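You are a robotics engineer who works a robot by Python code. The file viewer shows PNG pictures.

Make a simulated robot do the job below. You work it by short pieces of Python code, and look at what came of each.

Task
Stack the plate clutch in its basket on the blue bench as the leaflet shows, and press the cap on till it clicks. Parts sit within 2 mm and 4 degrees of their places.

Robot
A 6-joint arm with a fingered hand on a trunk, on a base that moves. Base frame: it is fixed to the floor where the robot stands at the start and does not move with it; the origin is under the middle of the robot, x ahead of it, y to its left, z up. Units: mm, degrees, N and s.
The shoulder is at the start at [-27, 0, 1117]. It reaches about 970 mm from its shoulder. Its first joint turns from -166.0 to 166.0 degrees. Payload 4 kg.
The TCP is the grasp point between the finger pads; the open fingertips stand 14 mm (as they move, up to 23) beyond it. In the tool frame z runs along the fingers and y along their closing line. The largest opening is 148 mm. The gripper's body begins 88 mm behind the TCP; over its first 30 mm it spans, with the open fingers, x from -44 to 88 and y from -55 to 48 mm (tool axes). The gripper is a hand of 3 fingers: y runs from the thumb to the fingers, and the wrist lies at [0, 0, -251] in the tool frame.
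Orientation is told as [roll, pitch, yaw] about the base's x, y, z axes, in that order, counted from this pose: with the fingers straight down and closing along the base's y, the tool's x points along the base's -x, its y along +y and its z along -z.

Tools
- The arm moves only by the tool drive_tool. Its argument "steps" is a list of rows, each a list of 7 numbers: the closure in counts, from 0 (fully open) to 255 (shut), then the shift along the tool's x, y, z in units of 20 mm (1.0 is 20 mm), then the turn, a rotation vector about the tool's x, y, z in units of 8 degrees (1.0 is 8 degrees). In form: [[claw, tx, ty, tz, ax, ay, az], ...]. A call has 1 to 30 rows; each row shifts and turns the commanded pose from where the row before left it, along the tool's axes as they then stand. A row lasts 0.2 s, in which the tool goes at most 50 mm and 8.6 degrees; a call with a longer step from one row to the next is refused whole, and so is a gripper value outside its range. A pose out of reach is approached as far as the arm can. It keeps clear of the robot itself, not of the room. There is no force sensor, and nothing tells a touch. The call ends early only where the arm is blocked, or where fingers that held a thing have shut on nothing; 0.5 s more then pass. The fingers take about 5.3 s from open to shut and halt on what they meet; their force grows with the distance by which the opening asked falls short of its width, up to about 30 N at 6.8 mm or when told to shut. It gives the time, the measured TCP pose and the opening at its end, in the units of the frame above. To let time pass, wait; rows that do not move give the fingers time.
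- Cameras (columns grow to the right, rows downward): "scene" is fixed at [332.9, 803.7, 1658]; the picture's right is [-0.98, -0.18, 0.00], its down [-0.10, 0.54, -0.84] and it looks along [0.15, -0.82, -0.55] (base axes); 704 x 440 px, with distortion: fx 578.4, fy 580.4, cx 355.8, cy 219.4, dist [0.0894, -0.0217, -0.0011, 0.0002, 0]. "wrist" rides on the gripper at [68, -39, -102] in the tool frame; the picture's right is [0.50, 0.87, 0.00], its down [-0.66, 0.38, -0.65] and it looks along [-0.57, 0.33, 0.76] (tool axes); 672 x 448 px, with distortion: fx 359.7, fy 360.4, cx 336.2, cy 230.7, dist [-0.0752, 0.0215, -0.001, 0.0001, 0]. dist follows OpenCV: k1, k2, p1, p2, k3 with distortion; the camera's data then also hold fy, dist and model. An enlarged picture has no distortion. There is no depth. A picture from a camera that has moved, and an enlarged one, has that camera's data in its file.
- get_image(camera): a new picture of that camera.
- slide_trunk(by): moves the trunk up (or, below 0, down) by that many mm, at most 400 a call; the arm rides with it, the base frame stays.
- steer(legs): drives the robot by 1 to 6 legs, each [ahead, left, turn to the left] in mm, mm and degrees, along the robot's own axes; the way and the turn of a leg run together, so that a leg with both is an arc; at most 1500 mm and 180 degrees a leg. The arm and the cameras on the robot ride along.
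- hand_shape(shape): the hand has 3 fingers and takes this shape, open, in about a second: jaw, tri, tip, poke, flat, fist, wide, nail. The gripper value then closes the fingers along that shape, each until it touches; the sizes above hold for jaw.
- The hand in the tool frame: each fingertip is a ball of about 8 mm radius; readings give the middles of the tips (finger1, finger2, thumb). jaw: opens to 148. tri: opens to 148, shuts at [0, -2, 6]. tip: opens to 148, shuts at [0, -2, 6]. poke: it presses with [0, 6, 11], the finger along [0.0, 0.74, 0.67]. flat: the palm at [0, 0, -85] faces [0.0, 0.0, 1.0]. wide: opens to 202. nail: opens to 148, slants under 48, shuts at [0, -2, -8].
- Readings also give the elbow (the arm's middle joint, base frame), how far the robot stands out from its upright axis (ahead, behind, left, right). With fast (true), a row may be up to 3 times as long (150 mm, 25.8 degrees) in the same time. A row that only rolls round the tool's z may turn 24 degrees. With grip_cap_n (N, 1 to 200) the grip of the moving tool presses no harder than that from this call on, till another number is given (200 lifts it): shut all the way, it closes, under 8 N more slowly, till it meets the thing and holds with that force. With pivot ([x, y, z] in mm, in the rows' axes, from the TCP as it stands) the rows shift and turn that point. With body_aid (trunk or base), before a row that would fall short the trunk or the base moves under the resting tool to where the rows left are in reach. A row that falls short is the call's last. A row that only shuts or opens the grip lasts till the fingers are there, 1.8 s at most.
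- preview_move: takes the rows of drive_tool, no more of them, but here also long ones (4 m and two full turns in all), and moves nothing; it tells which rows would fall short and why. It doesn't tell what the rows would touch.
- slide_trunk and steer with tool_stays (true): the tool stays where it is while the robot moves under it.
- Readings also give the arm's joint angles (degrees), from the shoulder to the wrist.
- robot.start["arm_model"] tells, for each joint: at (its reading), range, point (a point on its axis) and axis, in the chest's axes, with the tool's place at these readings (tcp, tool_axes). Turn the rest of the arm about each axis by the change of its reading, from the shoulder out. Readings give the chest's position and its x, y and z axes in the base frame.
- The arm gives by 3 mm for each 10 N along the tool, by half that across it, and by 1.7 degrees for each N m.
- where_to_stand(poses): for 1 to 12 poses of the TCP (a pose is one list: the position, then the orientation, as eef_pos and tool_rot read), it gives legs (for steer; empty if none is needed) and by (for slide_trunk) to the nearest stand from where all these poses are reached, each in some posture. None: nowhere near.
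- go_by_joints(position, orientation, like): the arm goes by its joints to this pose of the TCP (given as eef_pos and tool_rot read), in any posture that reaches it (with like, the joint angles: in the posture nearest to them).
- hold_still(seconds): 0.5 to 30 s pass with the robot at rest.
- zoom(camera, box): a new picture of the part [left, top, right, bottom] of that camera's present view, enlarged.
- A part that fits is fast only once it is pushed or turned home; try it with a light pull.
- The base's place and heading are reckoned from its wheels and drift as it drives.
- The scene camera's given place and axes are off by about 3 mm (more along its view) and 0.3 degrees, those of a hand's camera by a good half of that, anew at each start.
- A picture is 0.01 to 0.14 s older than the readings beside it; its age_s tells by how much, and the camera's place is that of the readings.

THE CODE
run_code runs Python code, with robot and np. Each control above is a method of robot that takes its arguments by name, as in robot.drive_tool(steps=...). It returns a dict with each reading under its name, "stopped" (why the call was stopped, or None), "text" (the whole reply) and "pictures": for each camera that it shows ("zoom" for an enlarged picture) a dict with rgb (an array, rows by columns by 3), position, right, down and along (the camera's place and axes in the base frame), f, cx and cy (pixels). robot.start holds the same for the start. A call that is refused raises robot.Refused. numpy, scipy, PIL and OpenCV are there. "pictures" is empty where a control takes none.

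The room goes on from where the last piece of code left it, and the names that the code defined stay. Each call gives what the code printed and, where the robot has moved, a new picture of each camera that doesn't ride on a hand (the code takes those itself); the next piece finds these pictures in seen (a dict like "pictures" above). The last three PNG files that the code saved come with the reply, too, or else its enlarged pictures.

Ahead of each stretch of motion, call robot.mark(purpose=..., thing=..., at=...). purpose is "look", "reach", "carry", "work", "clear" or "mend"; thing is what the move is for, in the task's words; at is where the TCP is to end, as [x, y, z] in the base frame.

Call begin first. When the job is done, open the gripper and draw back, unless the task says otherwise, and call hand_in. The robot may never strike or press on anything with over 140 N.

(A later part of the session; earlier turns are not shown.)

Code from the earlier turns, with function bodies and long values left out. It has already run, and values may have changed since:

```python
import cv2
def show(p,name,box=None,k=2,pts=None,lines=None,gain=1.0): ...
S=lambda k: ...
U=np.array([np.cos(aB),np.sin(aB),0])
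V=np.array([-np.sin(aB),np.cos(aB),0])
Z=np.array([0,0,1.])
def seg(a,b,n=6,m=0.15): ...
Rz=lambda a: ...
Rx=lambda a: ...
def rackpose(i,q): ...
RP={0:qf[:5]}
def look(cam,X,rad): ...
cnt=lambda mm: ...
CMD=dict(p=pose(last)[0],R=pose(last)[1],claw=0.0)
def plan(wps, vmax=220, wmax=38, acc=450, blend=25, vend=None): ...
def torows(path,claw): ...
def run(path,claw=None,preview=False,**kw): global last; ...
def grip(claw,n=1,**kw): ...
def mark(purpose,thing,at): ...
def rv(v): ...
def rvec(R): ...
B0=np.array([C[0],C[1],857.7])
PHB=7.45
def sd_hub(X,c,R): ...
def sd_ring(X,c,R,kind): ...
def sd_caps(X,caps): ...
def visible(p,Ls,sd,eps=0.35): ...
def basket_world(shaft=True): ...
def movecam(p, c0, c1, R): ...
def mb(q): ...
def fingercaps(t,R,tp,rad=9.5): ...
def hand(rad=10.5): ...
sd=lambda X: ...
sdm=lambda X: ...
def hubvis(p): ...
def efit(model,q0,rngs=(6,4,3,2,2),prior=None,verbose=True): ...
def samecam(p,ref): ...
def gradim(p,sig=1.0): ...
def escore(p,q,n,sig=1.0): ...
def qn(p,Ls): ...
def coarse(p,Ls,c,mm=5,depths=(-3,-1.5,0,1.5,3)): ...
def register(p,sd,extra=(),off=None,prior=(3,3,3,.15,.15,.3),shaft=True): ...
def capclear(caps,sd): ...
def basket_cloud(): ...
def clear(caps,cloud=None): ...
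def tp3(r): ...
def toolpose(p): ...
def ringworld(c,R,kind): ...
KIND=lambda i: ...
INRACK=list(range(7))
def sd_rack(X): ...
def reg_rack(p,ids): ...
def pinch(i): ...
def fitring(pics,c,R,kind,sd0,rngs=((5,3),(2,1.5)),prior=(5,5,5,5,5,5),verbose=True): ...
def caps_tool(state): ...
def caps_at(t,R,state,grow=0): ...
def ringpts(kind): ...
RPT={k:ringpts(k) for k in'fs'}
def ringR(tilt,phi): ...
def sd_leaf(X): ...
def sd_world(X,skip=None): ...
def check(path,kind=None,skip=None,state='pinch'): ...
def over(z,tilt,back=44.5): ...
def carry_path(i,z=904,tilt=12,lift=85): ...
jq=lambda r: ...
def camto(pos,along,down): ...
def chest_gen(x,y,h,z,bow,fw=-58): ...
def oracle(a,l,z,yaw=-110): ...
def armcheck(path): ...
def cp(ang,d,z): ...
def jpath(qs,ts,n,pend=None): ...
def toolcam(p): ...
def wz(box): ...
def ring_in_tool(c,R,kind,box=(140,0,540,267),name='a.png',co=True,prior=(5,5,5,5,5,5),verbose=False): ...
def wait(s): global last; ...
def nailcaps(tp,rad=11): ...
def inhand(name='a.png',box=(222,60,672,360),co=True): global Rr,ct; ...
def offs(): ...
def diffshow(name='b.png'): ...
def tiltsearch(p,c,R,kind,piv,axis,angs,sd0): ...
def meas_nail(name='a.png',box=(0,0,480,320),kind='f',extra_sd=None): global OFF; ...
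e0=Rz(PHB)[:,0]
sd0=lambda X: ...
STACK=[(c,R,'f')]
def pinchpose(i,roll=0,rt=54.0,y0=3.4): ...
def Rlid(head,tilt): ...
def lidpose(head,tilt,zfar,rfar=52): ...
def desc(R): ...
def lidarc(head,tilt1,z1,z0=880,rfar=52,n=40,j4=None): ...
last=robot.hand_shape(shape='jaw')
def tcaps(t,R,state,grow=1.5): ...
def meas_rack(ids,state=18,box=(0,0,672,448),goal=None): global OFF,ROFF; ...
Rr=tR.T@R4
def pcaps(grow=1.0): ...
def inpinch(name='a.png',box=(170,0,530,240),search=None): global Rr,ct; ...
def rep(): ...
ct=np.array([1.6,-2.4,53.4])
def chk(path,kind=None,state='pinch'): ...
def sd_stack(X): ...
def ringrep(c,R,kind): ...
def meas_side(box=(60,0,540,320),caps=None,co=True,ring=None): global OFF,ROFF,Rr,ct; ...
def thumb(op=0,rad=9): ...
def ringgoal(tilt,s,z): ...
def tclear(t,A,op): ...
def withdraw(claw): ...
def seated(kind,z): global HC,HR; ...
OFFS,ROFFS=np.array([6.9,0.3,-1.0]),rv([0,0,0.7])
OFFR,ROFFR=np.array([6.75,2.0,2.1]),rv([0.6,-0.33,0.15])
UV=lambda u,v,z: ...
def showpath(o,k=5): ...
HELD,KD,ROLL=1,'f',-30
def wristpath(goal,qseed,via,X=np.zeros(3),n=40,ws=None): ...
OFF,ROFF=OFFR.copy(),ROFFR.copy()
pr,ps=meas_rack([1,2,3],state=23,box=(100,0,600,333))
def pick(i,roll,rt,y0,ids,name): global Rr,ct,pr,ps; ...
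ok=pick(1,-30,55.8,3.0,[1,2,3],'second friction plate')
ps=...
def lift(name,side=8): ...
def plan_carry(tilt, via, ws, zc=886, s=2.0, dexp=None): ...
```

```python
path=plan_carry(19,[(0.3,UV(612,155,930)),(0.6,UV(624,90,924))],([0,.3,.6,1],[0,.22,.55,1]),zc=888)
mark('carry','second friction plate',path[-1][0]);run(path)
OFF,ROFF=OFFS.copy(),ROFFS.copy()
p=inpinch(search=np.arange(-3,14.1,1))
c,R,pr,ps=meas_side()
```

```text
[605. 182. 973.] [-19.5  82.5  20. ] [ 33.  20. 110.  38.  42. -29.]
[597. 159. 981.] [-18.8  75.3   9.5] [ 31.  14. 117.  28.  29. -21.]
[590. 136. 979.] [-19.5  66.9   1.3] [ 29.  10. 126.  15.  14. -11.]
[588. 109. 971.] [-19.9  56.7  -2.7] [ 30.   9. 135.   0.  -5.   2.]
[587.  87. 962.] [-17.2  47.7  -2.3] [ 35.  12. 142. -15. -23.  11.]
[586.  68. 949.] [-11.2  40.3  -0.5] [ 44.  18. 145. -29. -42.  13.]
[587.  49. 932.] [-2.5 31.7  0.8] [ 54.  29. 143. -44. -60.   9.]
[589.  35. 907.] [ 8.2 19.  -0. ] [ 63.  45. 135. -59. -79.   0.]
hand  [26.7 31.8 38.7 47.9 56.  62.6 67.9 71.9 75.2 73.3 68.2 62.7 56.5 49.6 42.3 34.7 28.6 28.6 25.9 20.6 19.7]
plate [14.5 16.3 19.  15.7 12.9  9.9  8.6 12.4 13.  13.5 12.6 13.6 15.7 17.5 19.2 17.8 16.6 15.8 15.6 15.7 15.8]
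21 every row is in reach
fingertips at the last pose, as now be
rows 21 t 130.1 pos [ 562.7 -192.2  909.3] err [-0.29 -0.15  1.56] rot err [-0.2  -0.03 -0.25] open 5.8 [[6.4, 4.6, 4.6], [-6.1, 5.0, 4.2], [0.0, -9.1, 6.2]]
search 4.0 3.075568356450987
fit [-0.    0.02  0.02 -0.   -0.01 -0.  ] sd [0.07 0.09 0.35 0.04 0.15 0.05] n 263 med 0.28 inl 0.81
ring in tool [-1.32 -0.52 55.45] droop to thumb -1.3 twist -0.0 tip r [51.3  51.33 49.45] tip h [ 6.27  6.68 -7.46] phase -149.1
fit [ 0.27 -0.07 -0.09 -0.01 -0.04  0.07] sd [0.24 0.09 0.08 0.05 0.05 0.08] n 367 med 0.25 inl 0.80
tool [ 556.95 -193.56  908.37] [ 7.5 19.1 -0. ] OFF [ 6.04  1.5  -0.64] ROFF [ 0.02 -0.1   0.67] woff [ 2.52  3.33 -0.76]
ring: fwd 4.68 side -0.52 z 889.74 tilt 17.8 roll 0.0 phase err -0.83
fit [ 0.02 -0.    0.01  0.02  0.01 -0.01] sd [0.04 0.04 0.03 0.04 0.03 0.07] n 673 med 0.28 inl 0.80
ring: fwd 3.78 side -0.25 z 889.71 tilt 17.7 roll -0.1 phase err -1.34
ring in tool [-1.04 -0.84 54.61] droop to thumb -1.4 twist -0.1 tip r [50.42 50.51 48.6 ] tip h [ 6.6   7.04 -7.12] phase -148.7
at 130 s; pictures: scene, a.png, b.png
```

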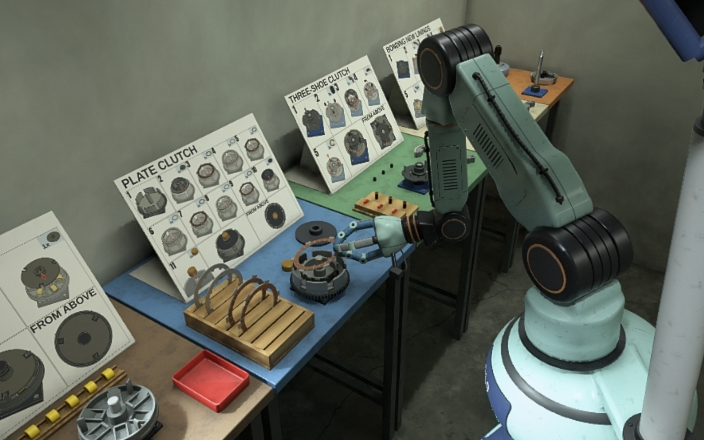

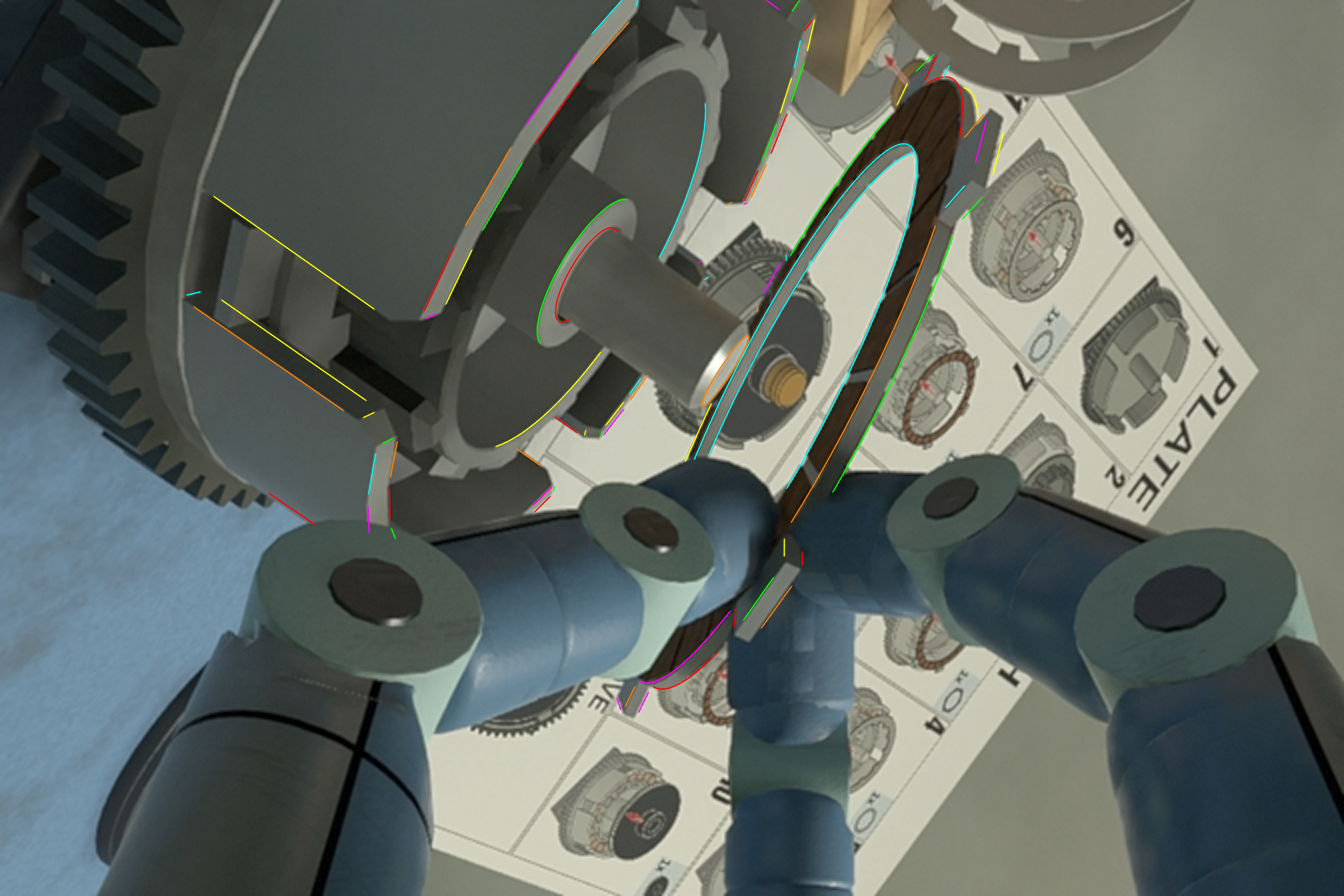

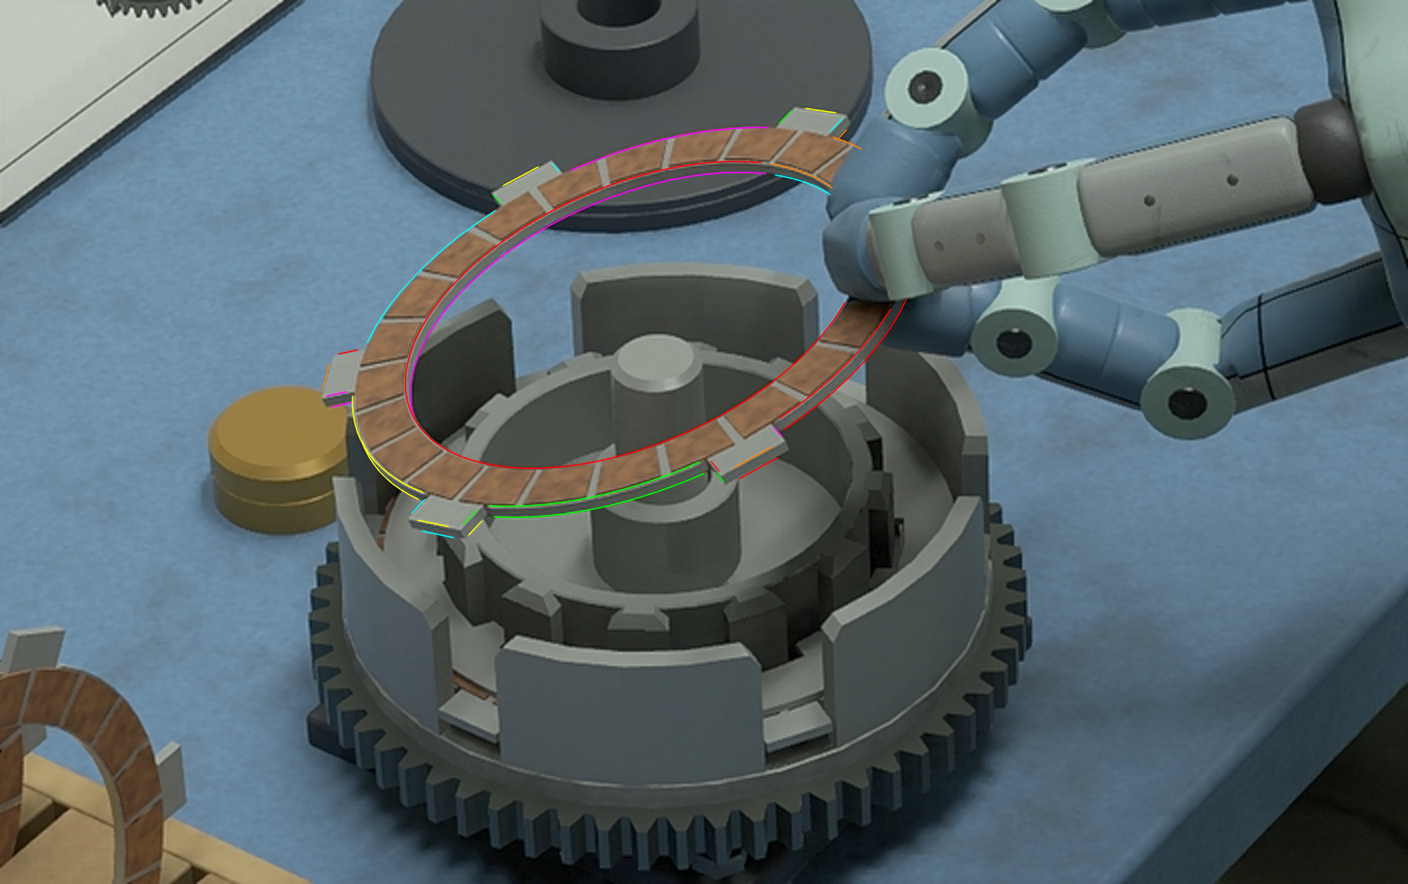

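```python
def land(ths,zs,ss):
  for th in ths:
    for z in zs:
        o=[]
        for s in ss:
            cg,Rg,t,A=ringgoal(th,s,z);o.append(sd_stack(RPT[KD]@Rg.T+cg).min())
        cg,Rg,t,A=ringgoal(th,np.mean(ss),z);X=RPT[KD]@Rg.T+cg;m=np.hypot(*(X-B0)[:,:2].T)<54.5
        print(th,z,np.round(o,1),'thumb %.1f open %.1f'%(tclear(t,A,0),tclear(t+2.5*Z,A,13)),'low %.1f %.1f'%(X[m,2].min(),X[:,2].min()))
land((16,18,20),(861,859,857),(0.5,1,1.5,2,2.5,3))
```

```text
16 861 [ 0.1  0.5  0.3 -0.2 -0.6 -1. ] thumb 2.2 open 0.6 low 844.5 842.7
16 859 [ 0.1  0.5  0.3 -0.2 -0.6 -1. ] thumb 1.1 open -0.5 low 842.5 840.7
16 857 [ 0.1  0.5  0.3 -0.2 -0.6 -1. ] thumb -0.0 open -1.5 low 840.5 838.7
18 861 [-0.2  0.2  0.5  0.1 -0.4 -0.8] thumb 3.6 open 1.8 low 842.6 840.7
18 859 [-0.2  0.2  0.5  0.1 -0.4 -0.8] thumb 2.3 open 0.7 low 840.6 838.7
18 857 [-0.2  0.2  0.5  0.1 -0.4 -0.8] thumb 1.2 open -0.4 low 838.6 836.7
20 861 [-0.6 -0.1  0.3  0.4 -0.1 -0.5] thumb 5.3 open 3.1 low 840.5 838.7
20 859 [-0.6 -0.1  0.3  0.4 -0.1 -0.5] thumb 3.8 open 1.9 low 838.5 836.7
20 857 [-0.9 -0.9 -0.4  0.1 -0.1 -0.5] thumb 2.4 open 0.8 low 836.5 834.7
at 130 s; pictures: none, as the robot has not moved
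```

```python
def lower(th,s,z,name):
    global c,R,pr,ps
    cg,Rg,t,A=ringgoal(th,s,z);g=(t+OFF,ROFF@A);h=CMD['p'][2]-g[0][2]
    path=plan([(g[0]+0.68*h*Z,g[1]),g],vmax=25,wmax=8,blend=3);chk(path,KD)
    mark('carry',name,g[0]);run(path)
    c,R,pr,ps=meas_side();print('clear',sd_stack(RPT[KD]@R.T+c).min(),tclear(*toolpose(pr),13))
lower(17.7,1.4,858.7,'second friction plate')
```

```text
hand  [16.6 13.7 10.9  8.   4.8  3.3  1.1]
plate [8.1 4.1 1.8 0.8 0.8 0.6 0.6]
rows 7 t 131.7 pos [ 559.5 -193.   877.5] err [-1.24  0.37  0.81] rot err [-0.22  0.11 -0.44] open 5.8 [[6.4, 4.6, 4.6], [-6.1, 5.0, 4.2], [0.0, -9.1, 6.2]]
fit [ 0.08  0.04  0.05 -0.04 -0.08  0.1 ] sd [0.22 0.07 0.05 0.06 0.05 0.13] n 295 med 0.25 inl 0.78
tool [ 554.74 -194.71  876.41] [ 8.6 19.1  0.4] OFF [5.99 1.34 0.28] ROFF [-0.08 -0.12  0.84] woff [2.56 2.5  0.43]
ring: fwd 1.46 side 0.04 z 857.78 tilt 17.7 roll -0.1 phase err -0.15
fit [ 0.01 -0.    0.    0.    0.02  0.  ] sd [0.05 0.05 0.04 0.05 0.06 0.07] n 462 med 0.28 inl 0.77
ring: fwd 1.08 side 0.12 z 857.42 tilt 18.2 roll -0.0 phase err -0.17
ring in tool [-0.95 -1.3  54.36] droop to thumb -0.8 twist -0.0 tip r [50.22 50.33 48.28] tip h [ 6.61  7.03 -7.1 ] phase -148.6
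clear 0.12596260333731202 -1.222719379739309
at 132 s; pictures: scene, a.png, b.png
```

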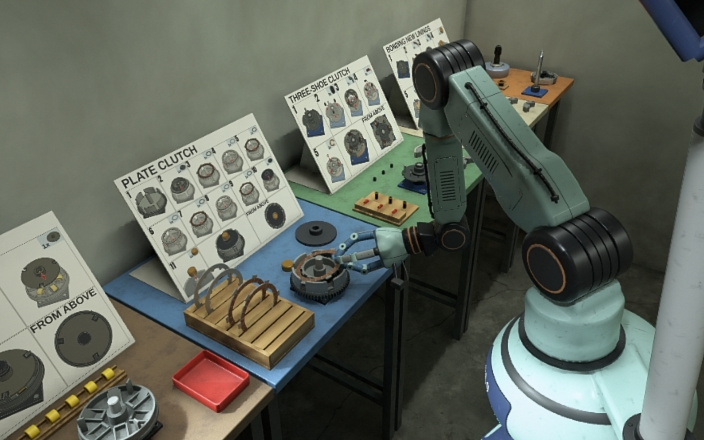

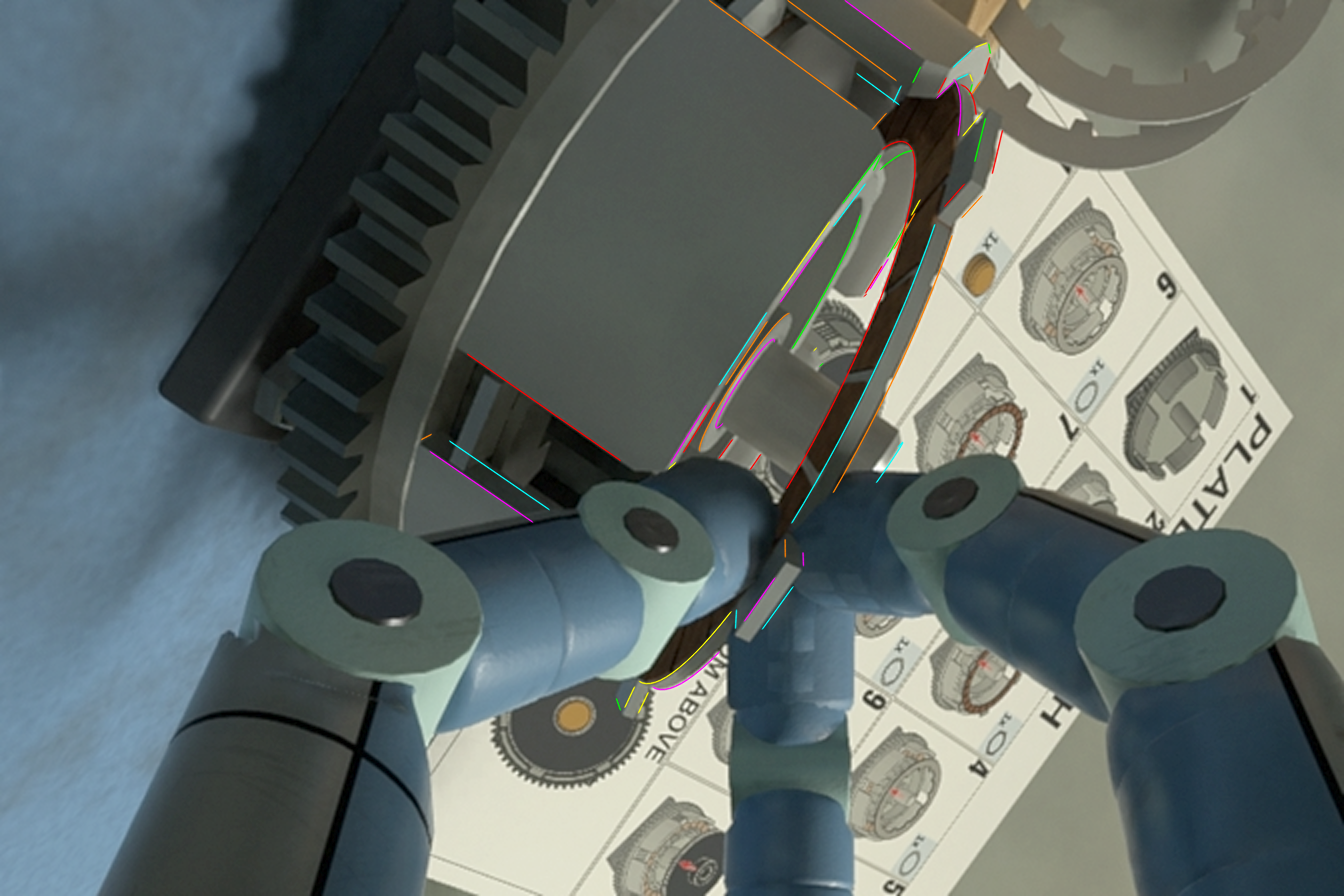

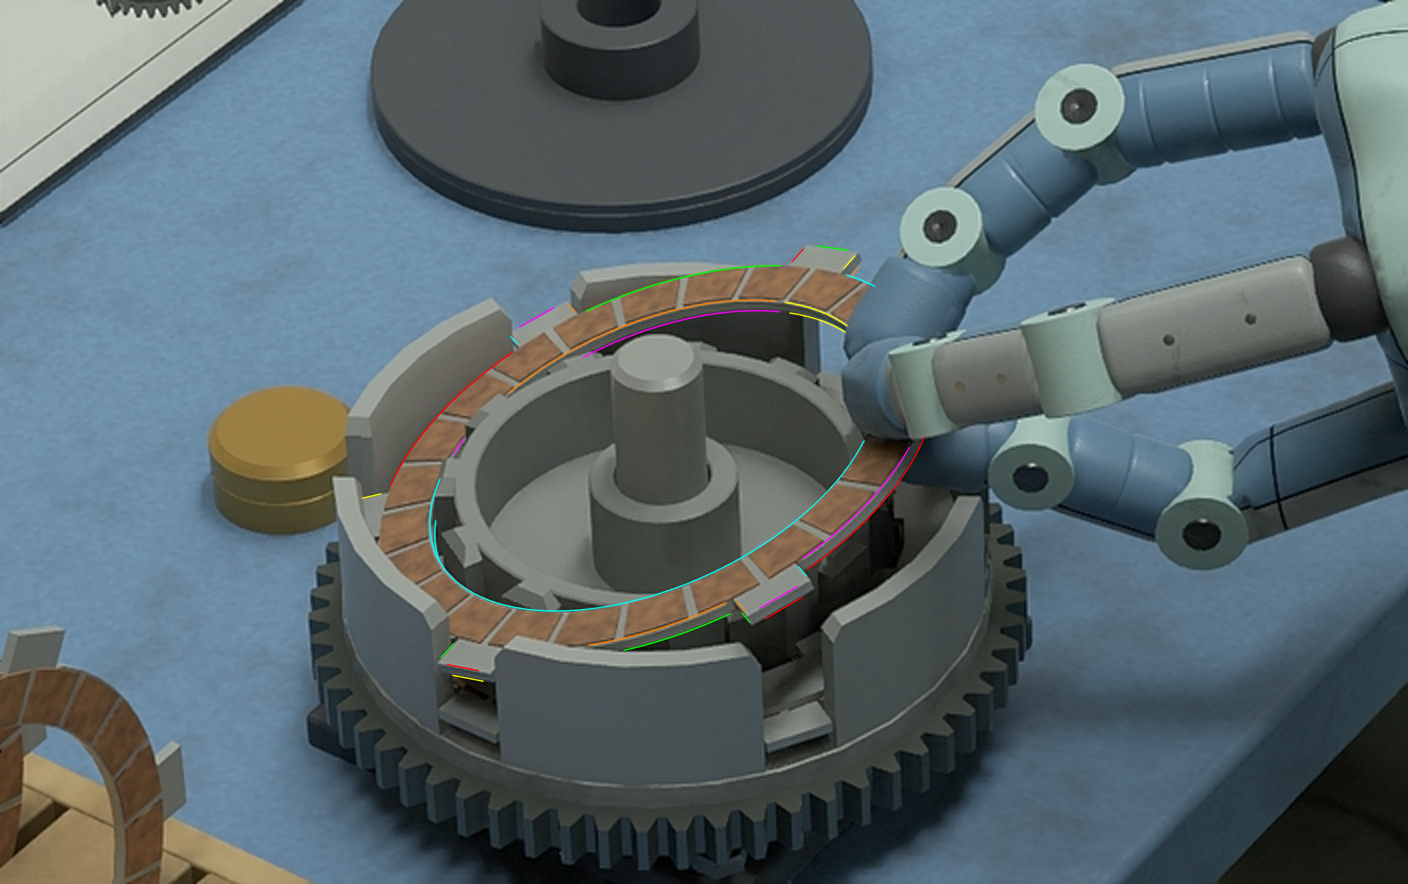

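```python
def release(name,rise,ds):
    a=CMD['p']+rise*Z;mark('clear',name,a-ds[-1]*e0)
    run([(a,CMD['R'])]*2+[(a-d*e0-min(0.15*d,1.8)*Z,CMD['R']) for d in ds],cnt(14))
release('second friction plate',1.8,(2,7,14,25,38,44))
st,hc,hR=seated('f',839.65)
```

```text
rows 8 t 133.8 pos [ 514.5 -199.   878.8] err [-2.61  0.07  2.11] rot err [-0.2   0.01 -0.44] open 13.9 [[11.6, 6.8, 6.1], [-13.0, 7.4, 5.9], [0.8, -14.4, 5.8]]
fit [-0.01 -0.03 -0.06 -0.05 -0.02 -0.  ] sd [0.11 0.36 0.28 0.09 0.12 0.1 ] n 162 med 0.26 inl 0.85
ring: fwd -0.48 side -0.14 z 839.47 tilt 0.4 roll -0.1 phase err 0.14
hub [-0.13 -0.44 -5.1 ] [-0.01  0.02  7.22]
at 134 s; pictures: scene, a.png, b.png, c.png
```

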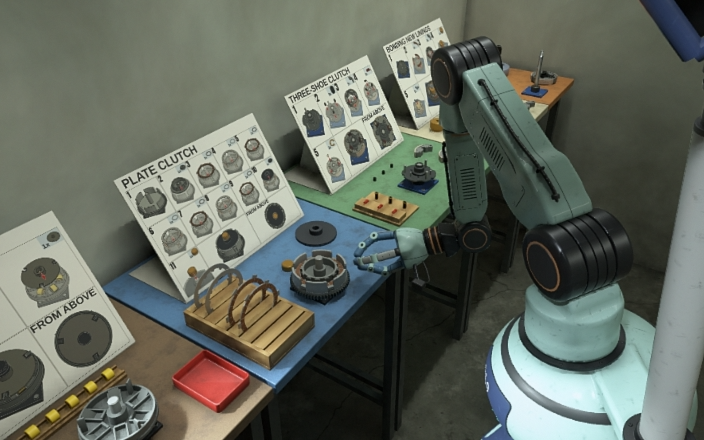

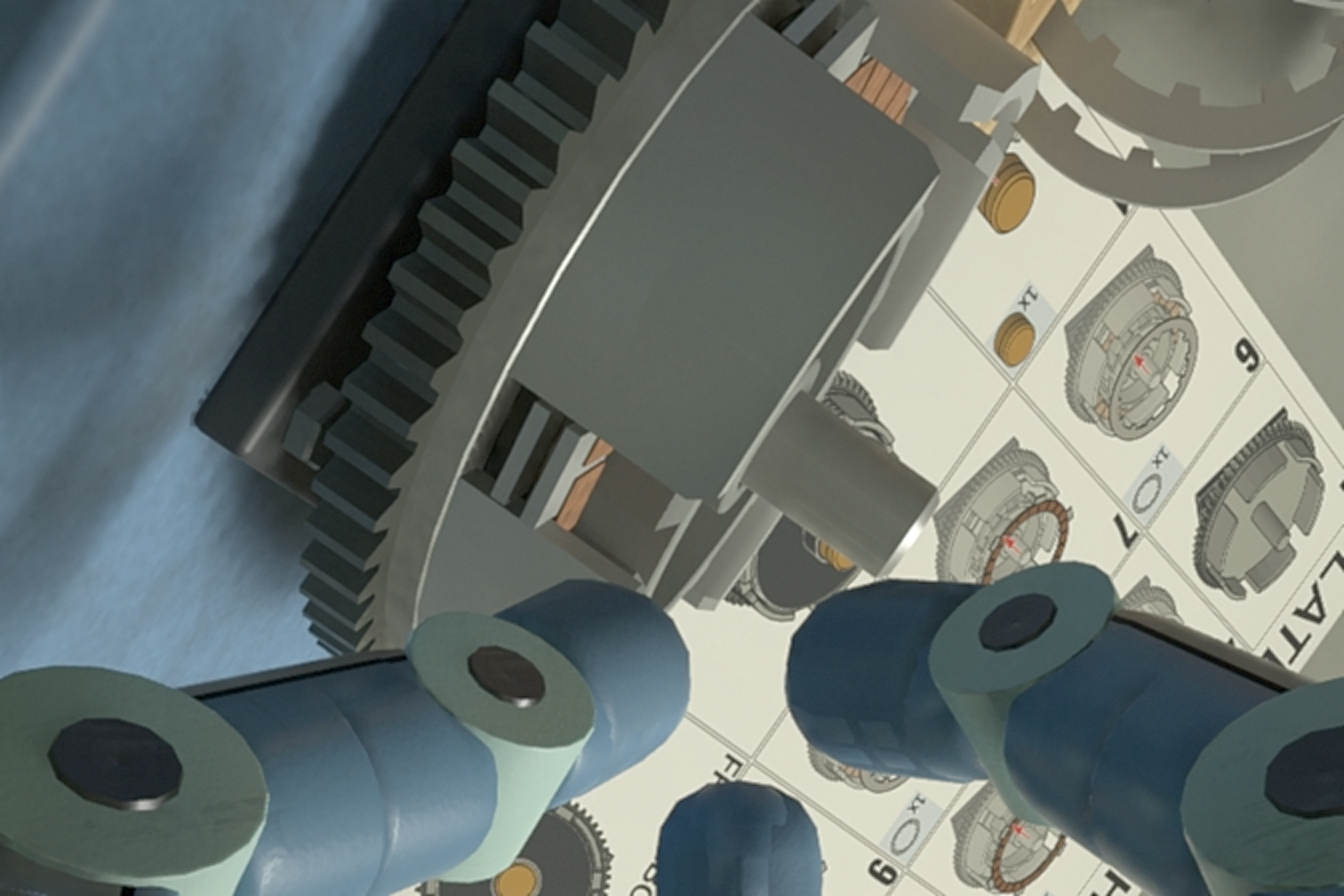

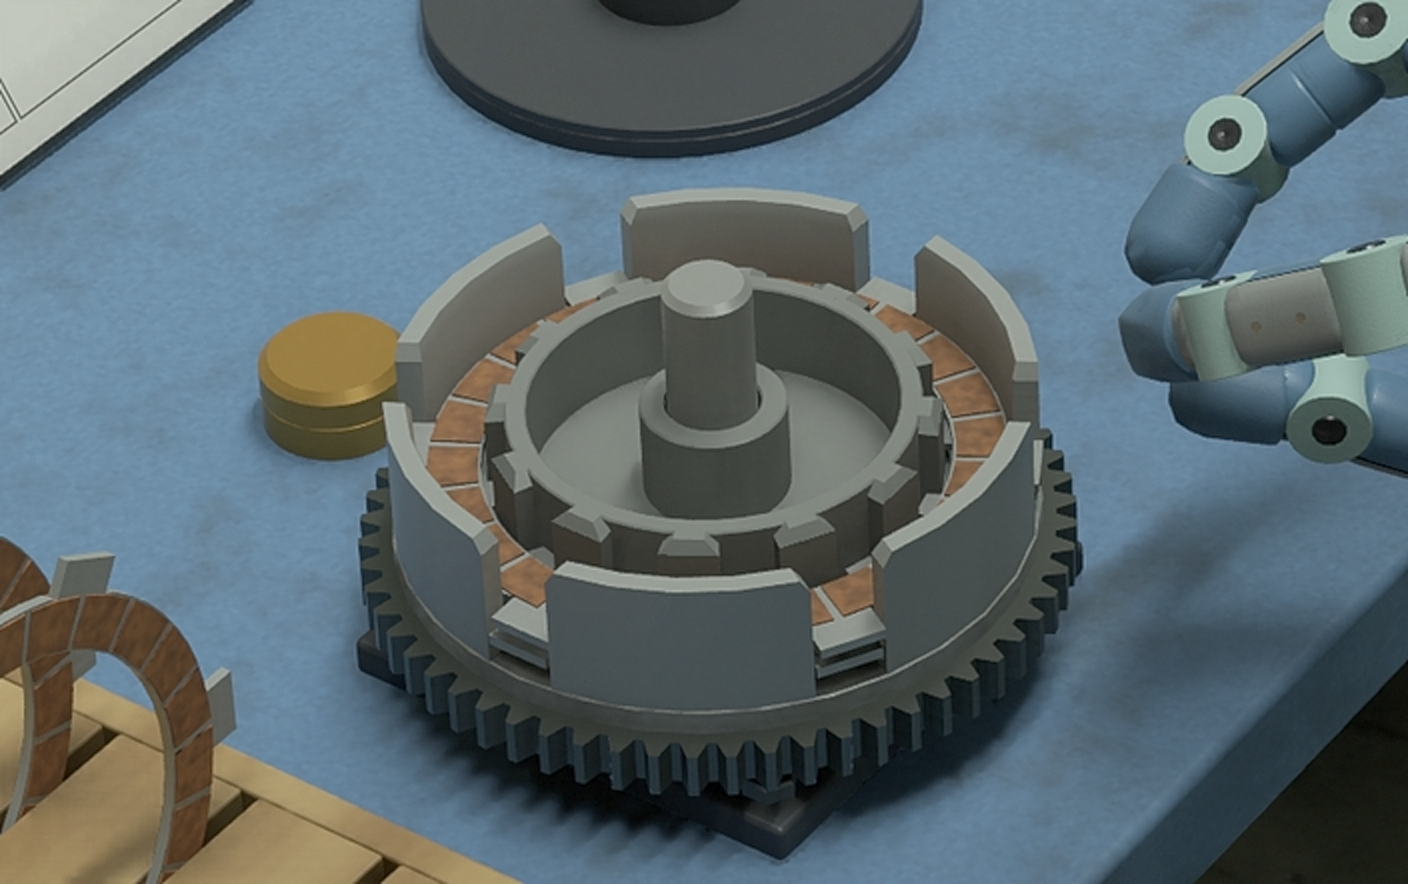

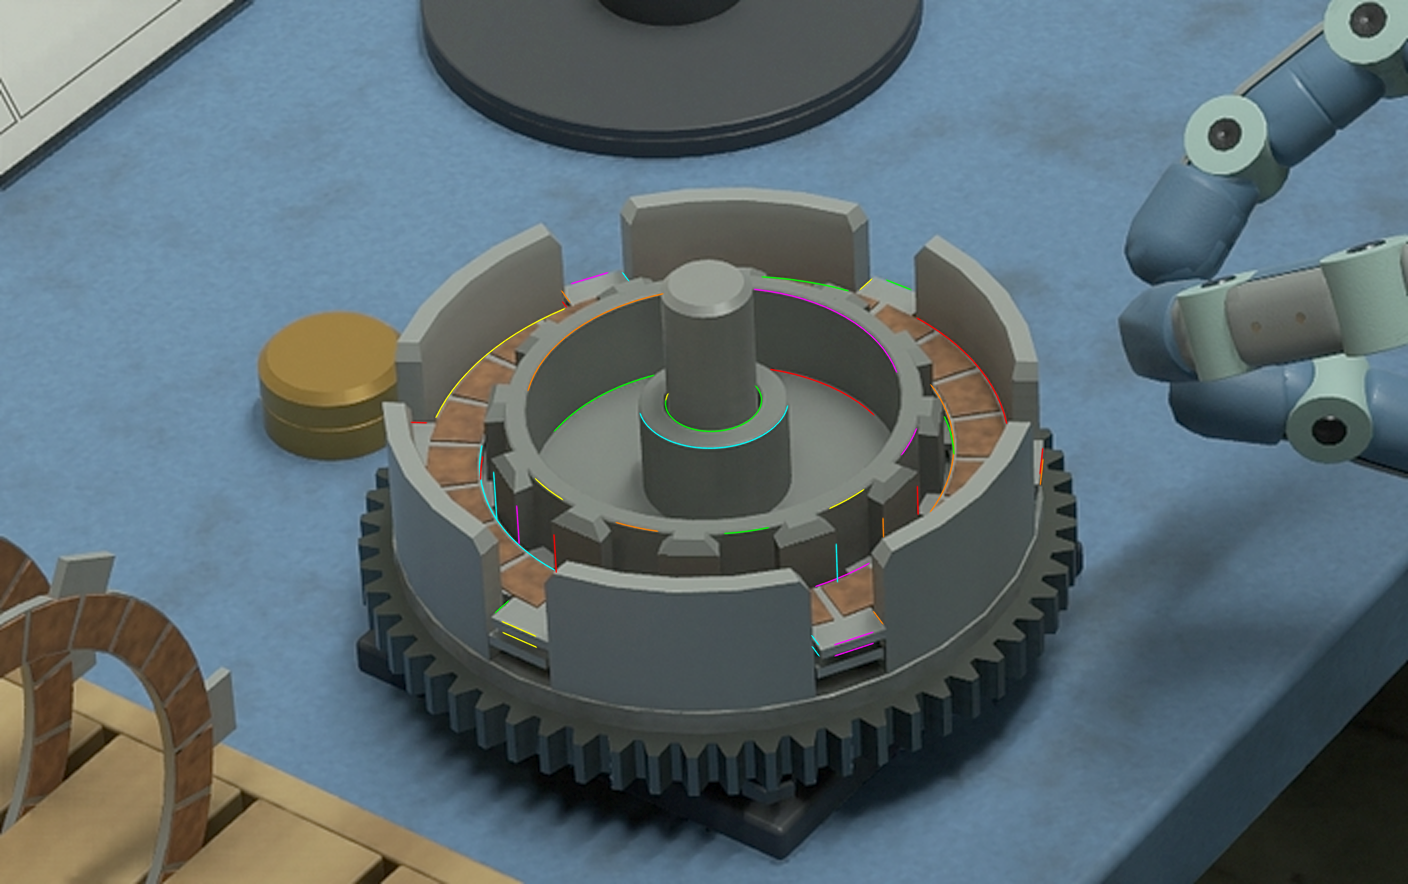

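```python
STACK.append(st);HR=Rz(7.45);OFFS,ROFFS=np.array([6.6,1.0,-0.5]),rv([0,-0.05,0.72])
def go_rack(i,roll,name,offr,via,seed):
    global HELD,KD,OFF,ROFF,pr,ps
    HELD,KD=i,KIND(i)
    t,A=pinchpose(i,roll,55,3);hov=(t+offr-33*A[:,2],ROFFR@A)
    o=wristpath(hov,seed,[(a,b+OFF) for a,b in via]);showpath(o)
    path=plan([a[:2] for a in o],vmax=200,wmax=36,blend=4);chk(path,None,20)
    m=min(min((sd_world(seg(x,y,8,0))-r).min() for x,y,r in caps_at(a-OFF,B,20)) for a,B in path);assert m>9,m
    txt=robot.preview_move(steps=torows(path,cnt(23)))['text'];assert 'every row' in txt,txt
    mark('reach',name,t+offr);run(path,cnt(23));print(last['joint angles'])
    OFF,ROFF=offr.copy(),ROFFR.copy()
ROFFR=rv([0.35,-0.6,0.17])
go_rack(5,-22.5,'second steel plate',np.array([6.3,1.3,1.2]),[(0.3,UV(590,45,935)),(0.7,UV(680,115,962))],[33,48,62,30,65,-15])
pr,ps=meas_rack([5,6,3],state=23,box=(100,0,600,333))
```

```text
[563.  23. 906.] [ 1.4 32.2  1.5] [ 62.  35. 142. -55. -64.   6.]
[582.  38. 929.] [-6.9 40.8  0.1] [ 52.  24. 142. -42. -46.  14.]
[604.  56. 943.] [-13.6  47.3  -2.3] [ 42.  18. 138. -30. -28.  17.]
[633.  76. 954.] [-18.1  53.7  -4.5] [ 35.  17. 130. -18. -10.  13.]
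[663.  99. 961.] [-19.8  61.4  -4.6] [ 31.  19. 118.  -5.   8.   6.]
[691. 127. 961.] [-19.3  70.6  -0.4] [ 30.  25. 103.   7.  26.  -4.]
[717. 165. 955.] [-19.2  79.8   9.3] [ 31.  33.  88.  19.  43. -11.]
[742. 209. 943.] [-22.2  89.5  23.1] [ 32.  45.  70.  31.  61. -14.]
hand  [17.9 20.3 15.7 22.8 35.  30.9 36.  45.9 54.2 59.  56.4 44.5 33.8 26.9 22.7 20.2]
plate [99. 99. 99. 99. 99. 99. 99. 99. 99. 99. 99. 99. 99. 99. 99. 99.]
rows 16 t 137.5 pos [769.3 -89.6 944.5] err [-1.91  0.16  1.06] rot err [-0.18  0.23 -0.29] open 24.5 [[17.3, 10.5, 6.5], [-17.0, 10.2, 4.9], [0.1, -20.3, 6.1]]
[32.0, 44.6, 0.0, 69.7, 31.1, 61.4, -13.4]
fit [ 0.02 -0.01  0.04 -0.02 -0.05 -0.  ] sd [0.03 0.04 0.08 0.1  0.06 0.03] n 611 med 0.25 inl 0.81
OFF [5.88 1.35 1.01] ROFF [ 0.23 -0.54  0.29]
at 138 s; pictures: scene, a.png, b.png
```

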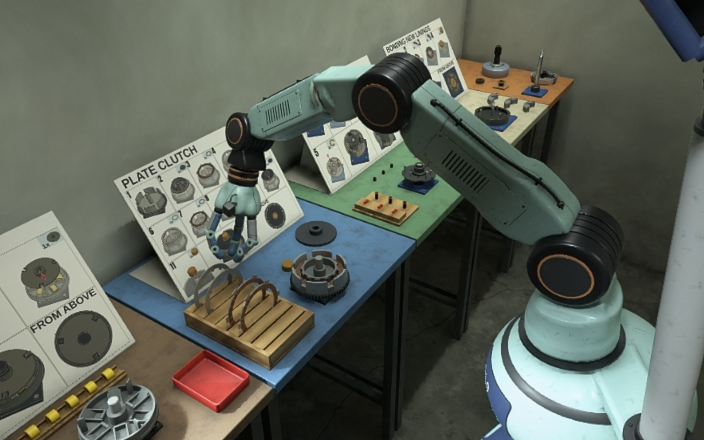

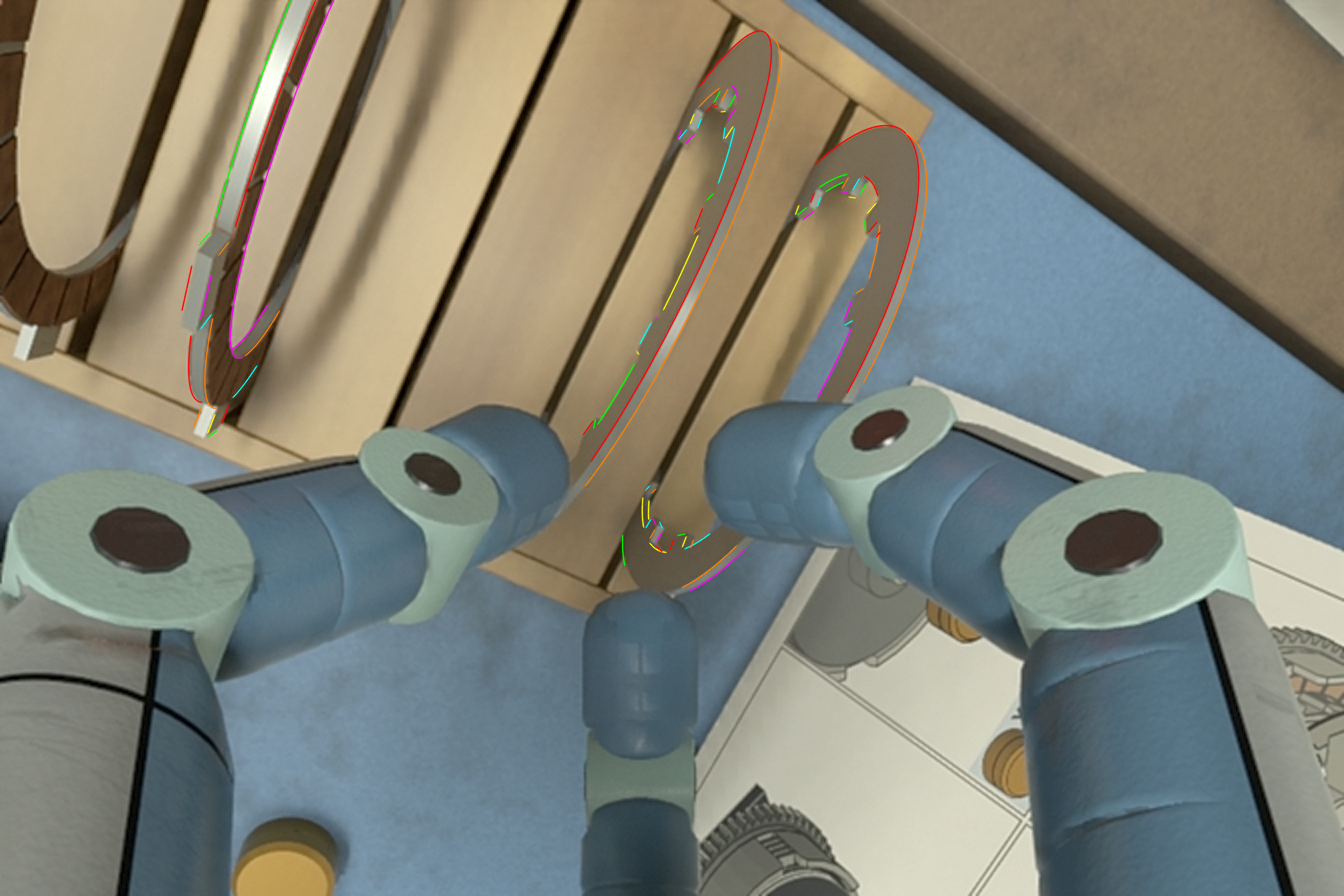

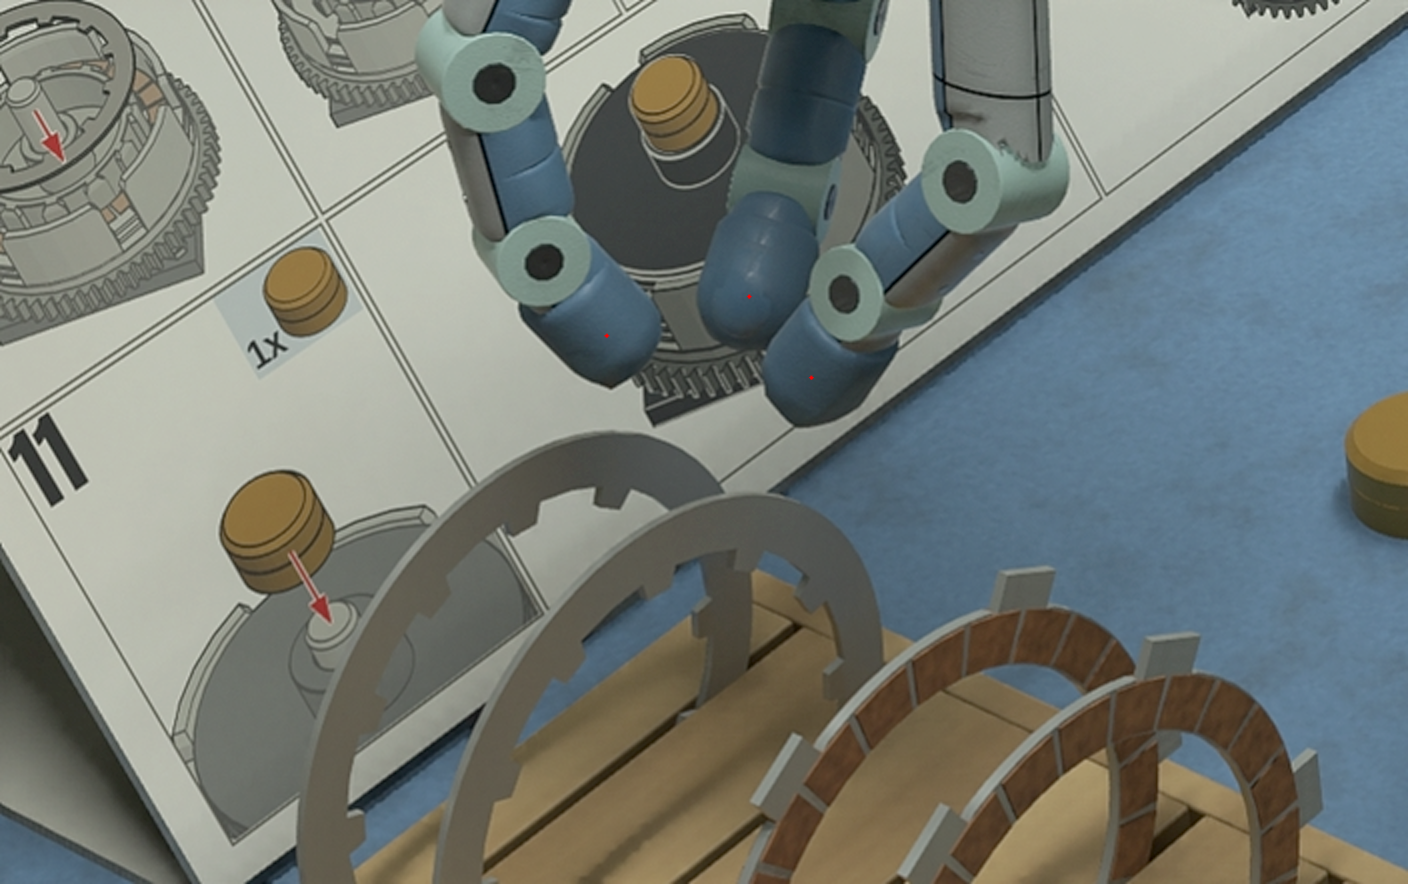

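```python
ok=pick(5,-22.5,53.9,2.9,[5,6,3],'second steel plate');print(ok)
if ok:
    T=np.array(last['fingertips']);rr=np.hypot(T[:,0]-ct[0],T[:,2]-ct[2]);print(rr)
    if rr.min()>46 and rr.max()<51.3: ct[1]=-2.3;lift('second steel plate')
```

```text
rows 4 t 138.8 pos [774.1 -77.7 913. ] err [-1.59 -0.08  1.25] rot err [-0.05  0.17 -0.31] open 24.5 [[17.3, 10.5, 6.5], [-17.0, 10.2, 4.9], [0.1, -20.3, 6.1]]
fit [ 0.04 -0.02 -0.05 -0.04 -0.03 -0.  ] sd [0.03 0.03 0.06 0.08 0.05 0.03] n 622 med 0.25 inl 0.85
OFF [6.7  1.3  0.86] ROFF [-0.02 -0.32  0.4 ]
ring in tool [-0.1  -2.26 54.14]
rows 2 t 140.7 pos [774.3 -77.8 912.9] err [-1.39 -0.18  1.15] rot err [-0.09  0.08 -0.34] open 1.2 [[4.9, 3.9, 6.1], [-7.0, 4.2, 5.1], [0.4, -9.0, 6.3]]
True
[48.3  49.52 47.84]
rows 5 t 142.1 pos [769.3 -86.3 957.3] err [-2.41 -1.67 -0.45] rot err [-0.09  0.08 -0.34] open 0.9 [[4.9, 3.9, 6.1], [-5.6, 3.6, 5.3], [0.4, -9.0, 6.3]]
search 1.5 1.7757924985985538
fit [ 0.04 -0.02 -0.73 -0.1  -0.47 -0.21] sd [0.09 0.08 0.34 0.06 0.12 0.08] n 210 med 0.52 inl 0.60
ring in tool [ 0.47 -3.79 55.  ] droop to thumb 1.7 twist -0.0 tip r [49.3  50.26 48.53] tip h [ 6.25  5.93 -6.63] phase -163.5
at 142 s; pictures: scene, a.png, b.png
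```

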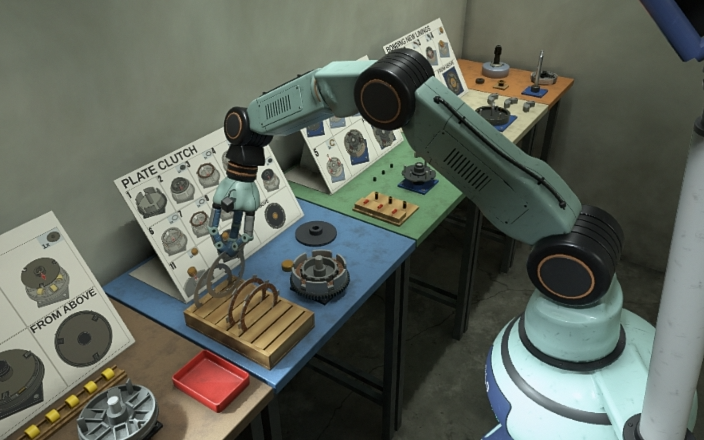

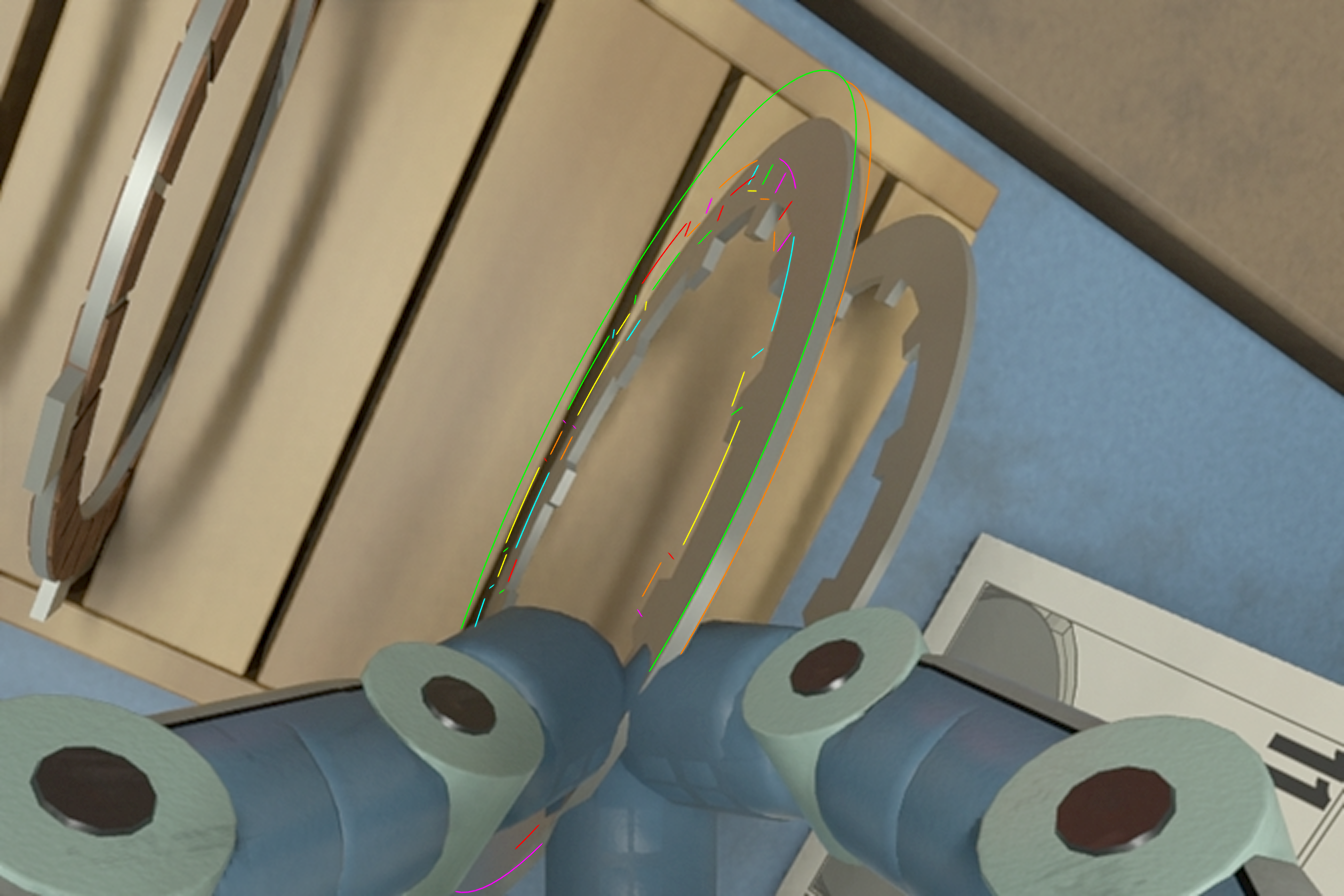

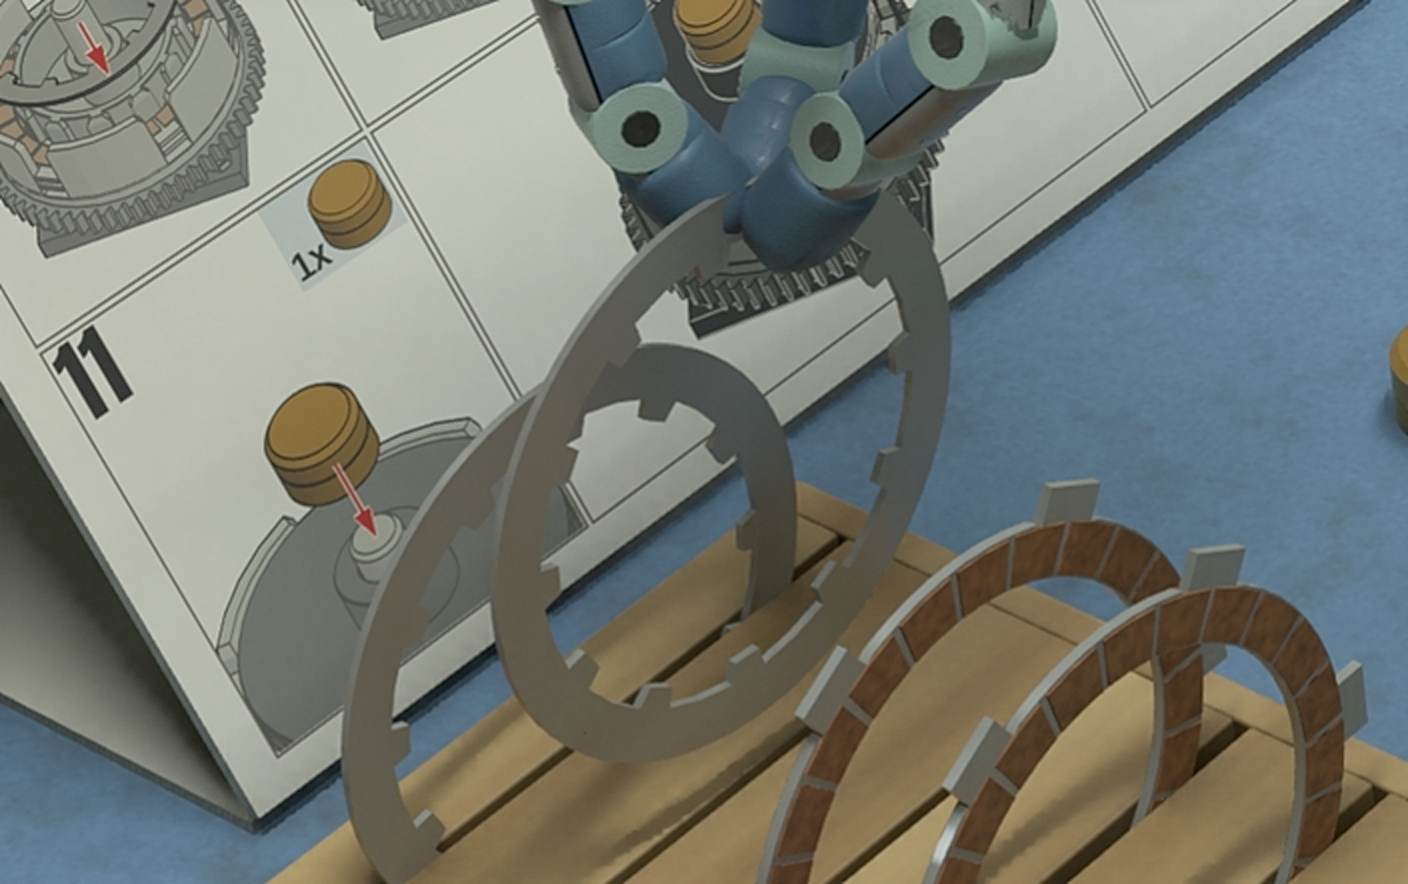

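```python
def inpinch2(dr,sw,name='a.png',box=(170,0,530,240)):
    global ct,Rr
    p=wz(box);caps=pcaps();tp,tR=CMD['p']-OFF,ROFF.T@CMD['R']
    sd0=lambda X:np.minimum(sd_caps(X,caps),sd_world(X@tR.T+tp,HELD));piv=np.array([0,-2.4,5.5]);best=(-1,)
    for a in dr:
        Q=Rx(a);c1=piv+Q@(ct-piv);R1=Q@Rr;Ls=[L for _,L in visible(p,ringworld(c1,R1,KD),lambda X:np.minimum(sd_caps(X,caps),sd_ring(X,c1,R1,KD)),.15)]
        for b in sw:
            W=rv(R1[:,2]*np.sign(R1[1,2])*b);L2=[(L-piv)@W.T+piv for L in Ls];c2=piv+W@(c1-piv)
            d=coarse(p,L2,c2,1.2,(0,));q,n=qn(p,[L+d for L in L2]);s_=escore(p,q,n,1.5)
            if s_>best[0]: best=(s_,a,b,c2+d,W@R1)
    print('search',best[:3]);ct,Rr,cv=fitring([p],*best[3:],KD,sd0,prior=(2,2,2,4,4,4));show(p,name,lines=[L for _,L in cv],gain=1.4);rep();return p
p=inpinch2(np.arange(-4,4.1,1.3),np.arange(-10,4,1.5))
import time;time.sleep(1.0)
p2=wz((170,0,530,240));print(np.abs(cv2.GaussianBlur(p2['rgb'].astype(float)-p['rgb'],(0,0),2)).max(),fitring([p2],ct,Rr,KD,lambda X:sd_caps(X,pcaps()))[0])
```

```text
search (np.float64(1.8131285428869965), np.float64(1.1999999999999993), np.float64(-1.0))
fit [-0.01 -0.12 -0.62 -0.11 -0.35  0.04] sd [0.08 0.08 0.33 0.06 0.13 0.07] n 195 med 0.43 inl 0.64
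ring in tool [ 0.55 -4.99 54.23] droop to thumb 2.6 twist -0.4 tip r [48.69 49.65 47.7 ] tip h [ 6.63  6.38 -6.21] phase -161.3
fit [ 0.06 -0.16 -0.82 -0.07 -0.35 -0.05] sd [0.08 0.09 0.36 0.06 0.14 0.07] n 207 med 0.49 inl 0.63
30.79112878508884 [ 0.8  -5.53 51.57]
at 142 s; pictures: a.png
```

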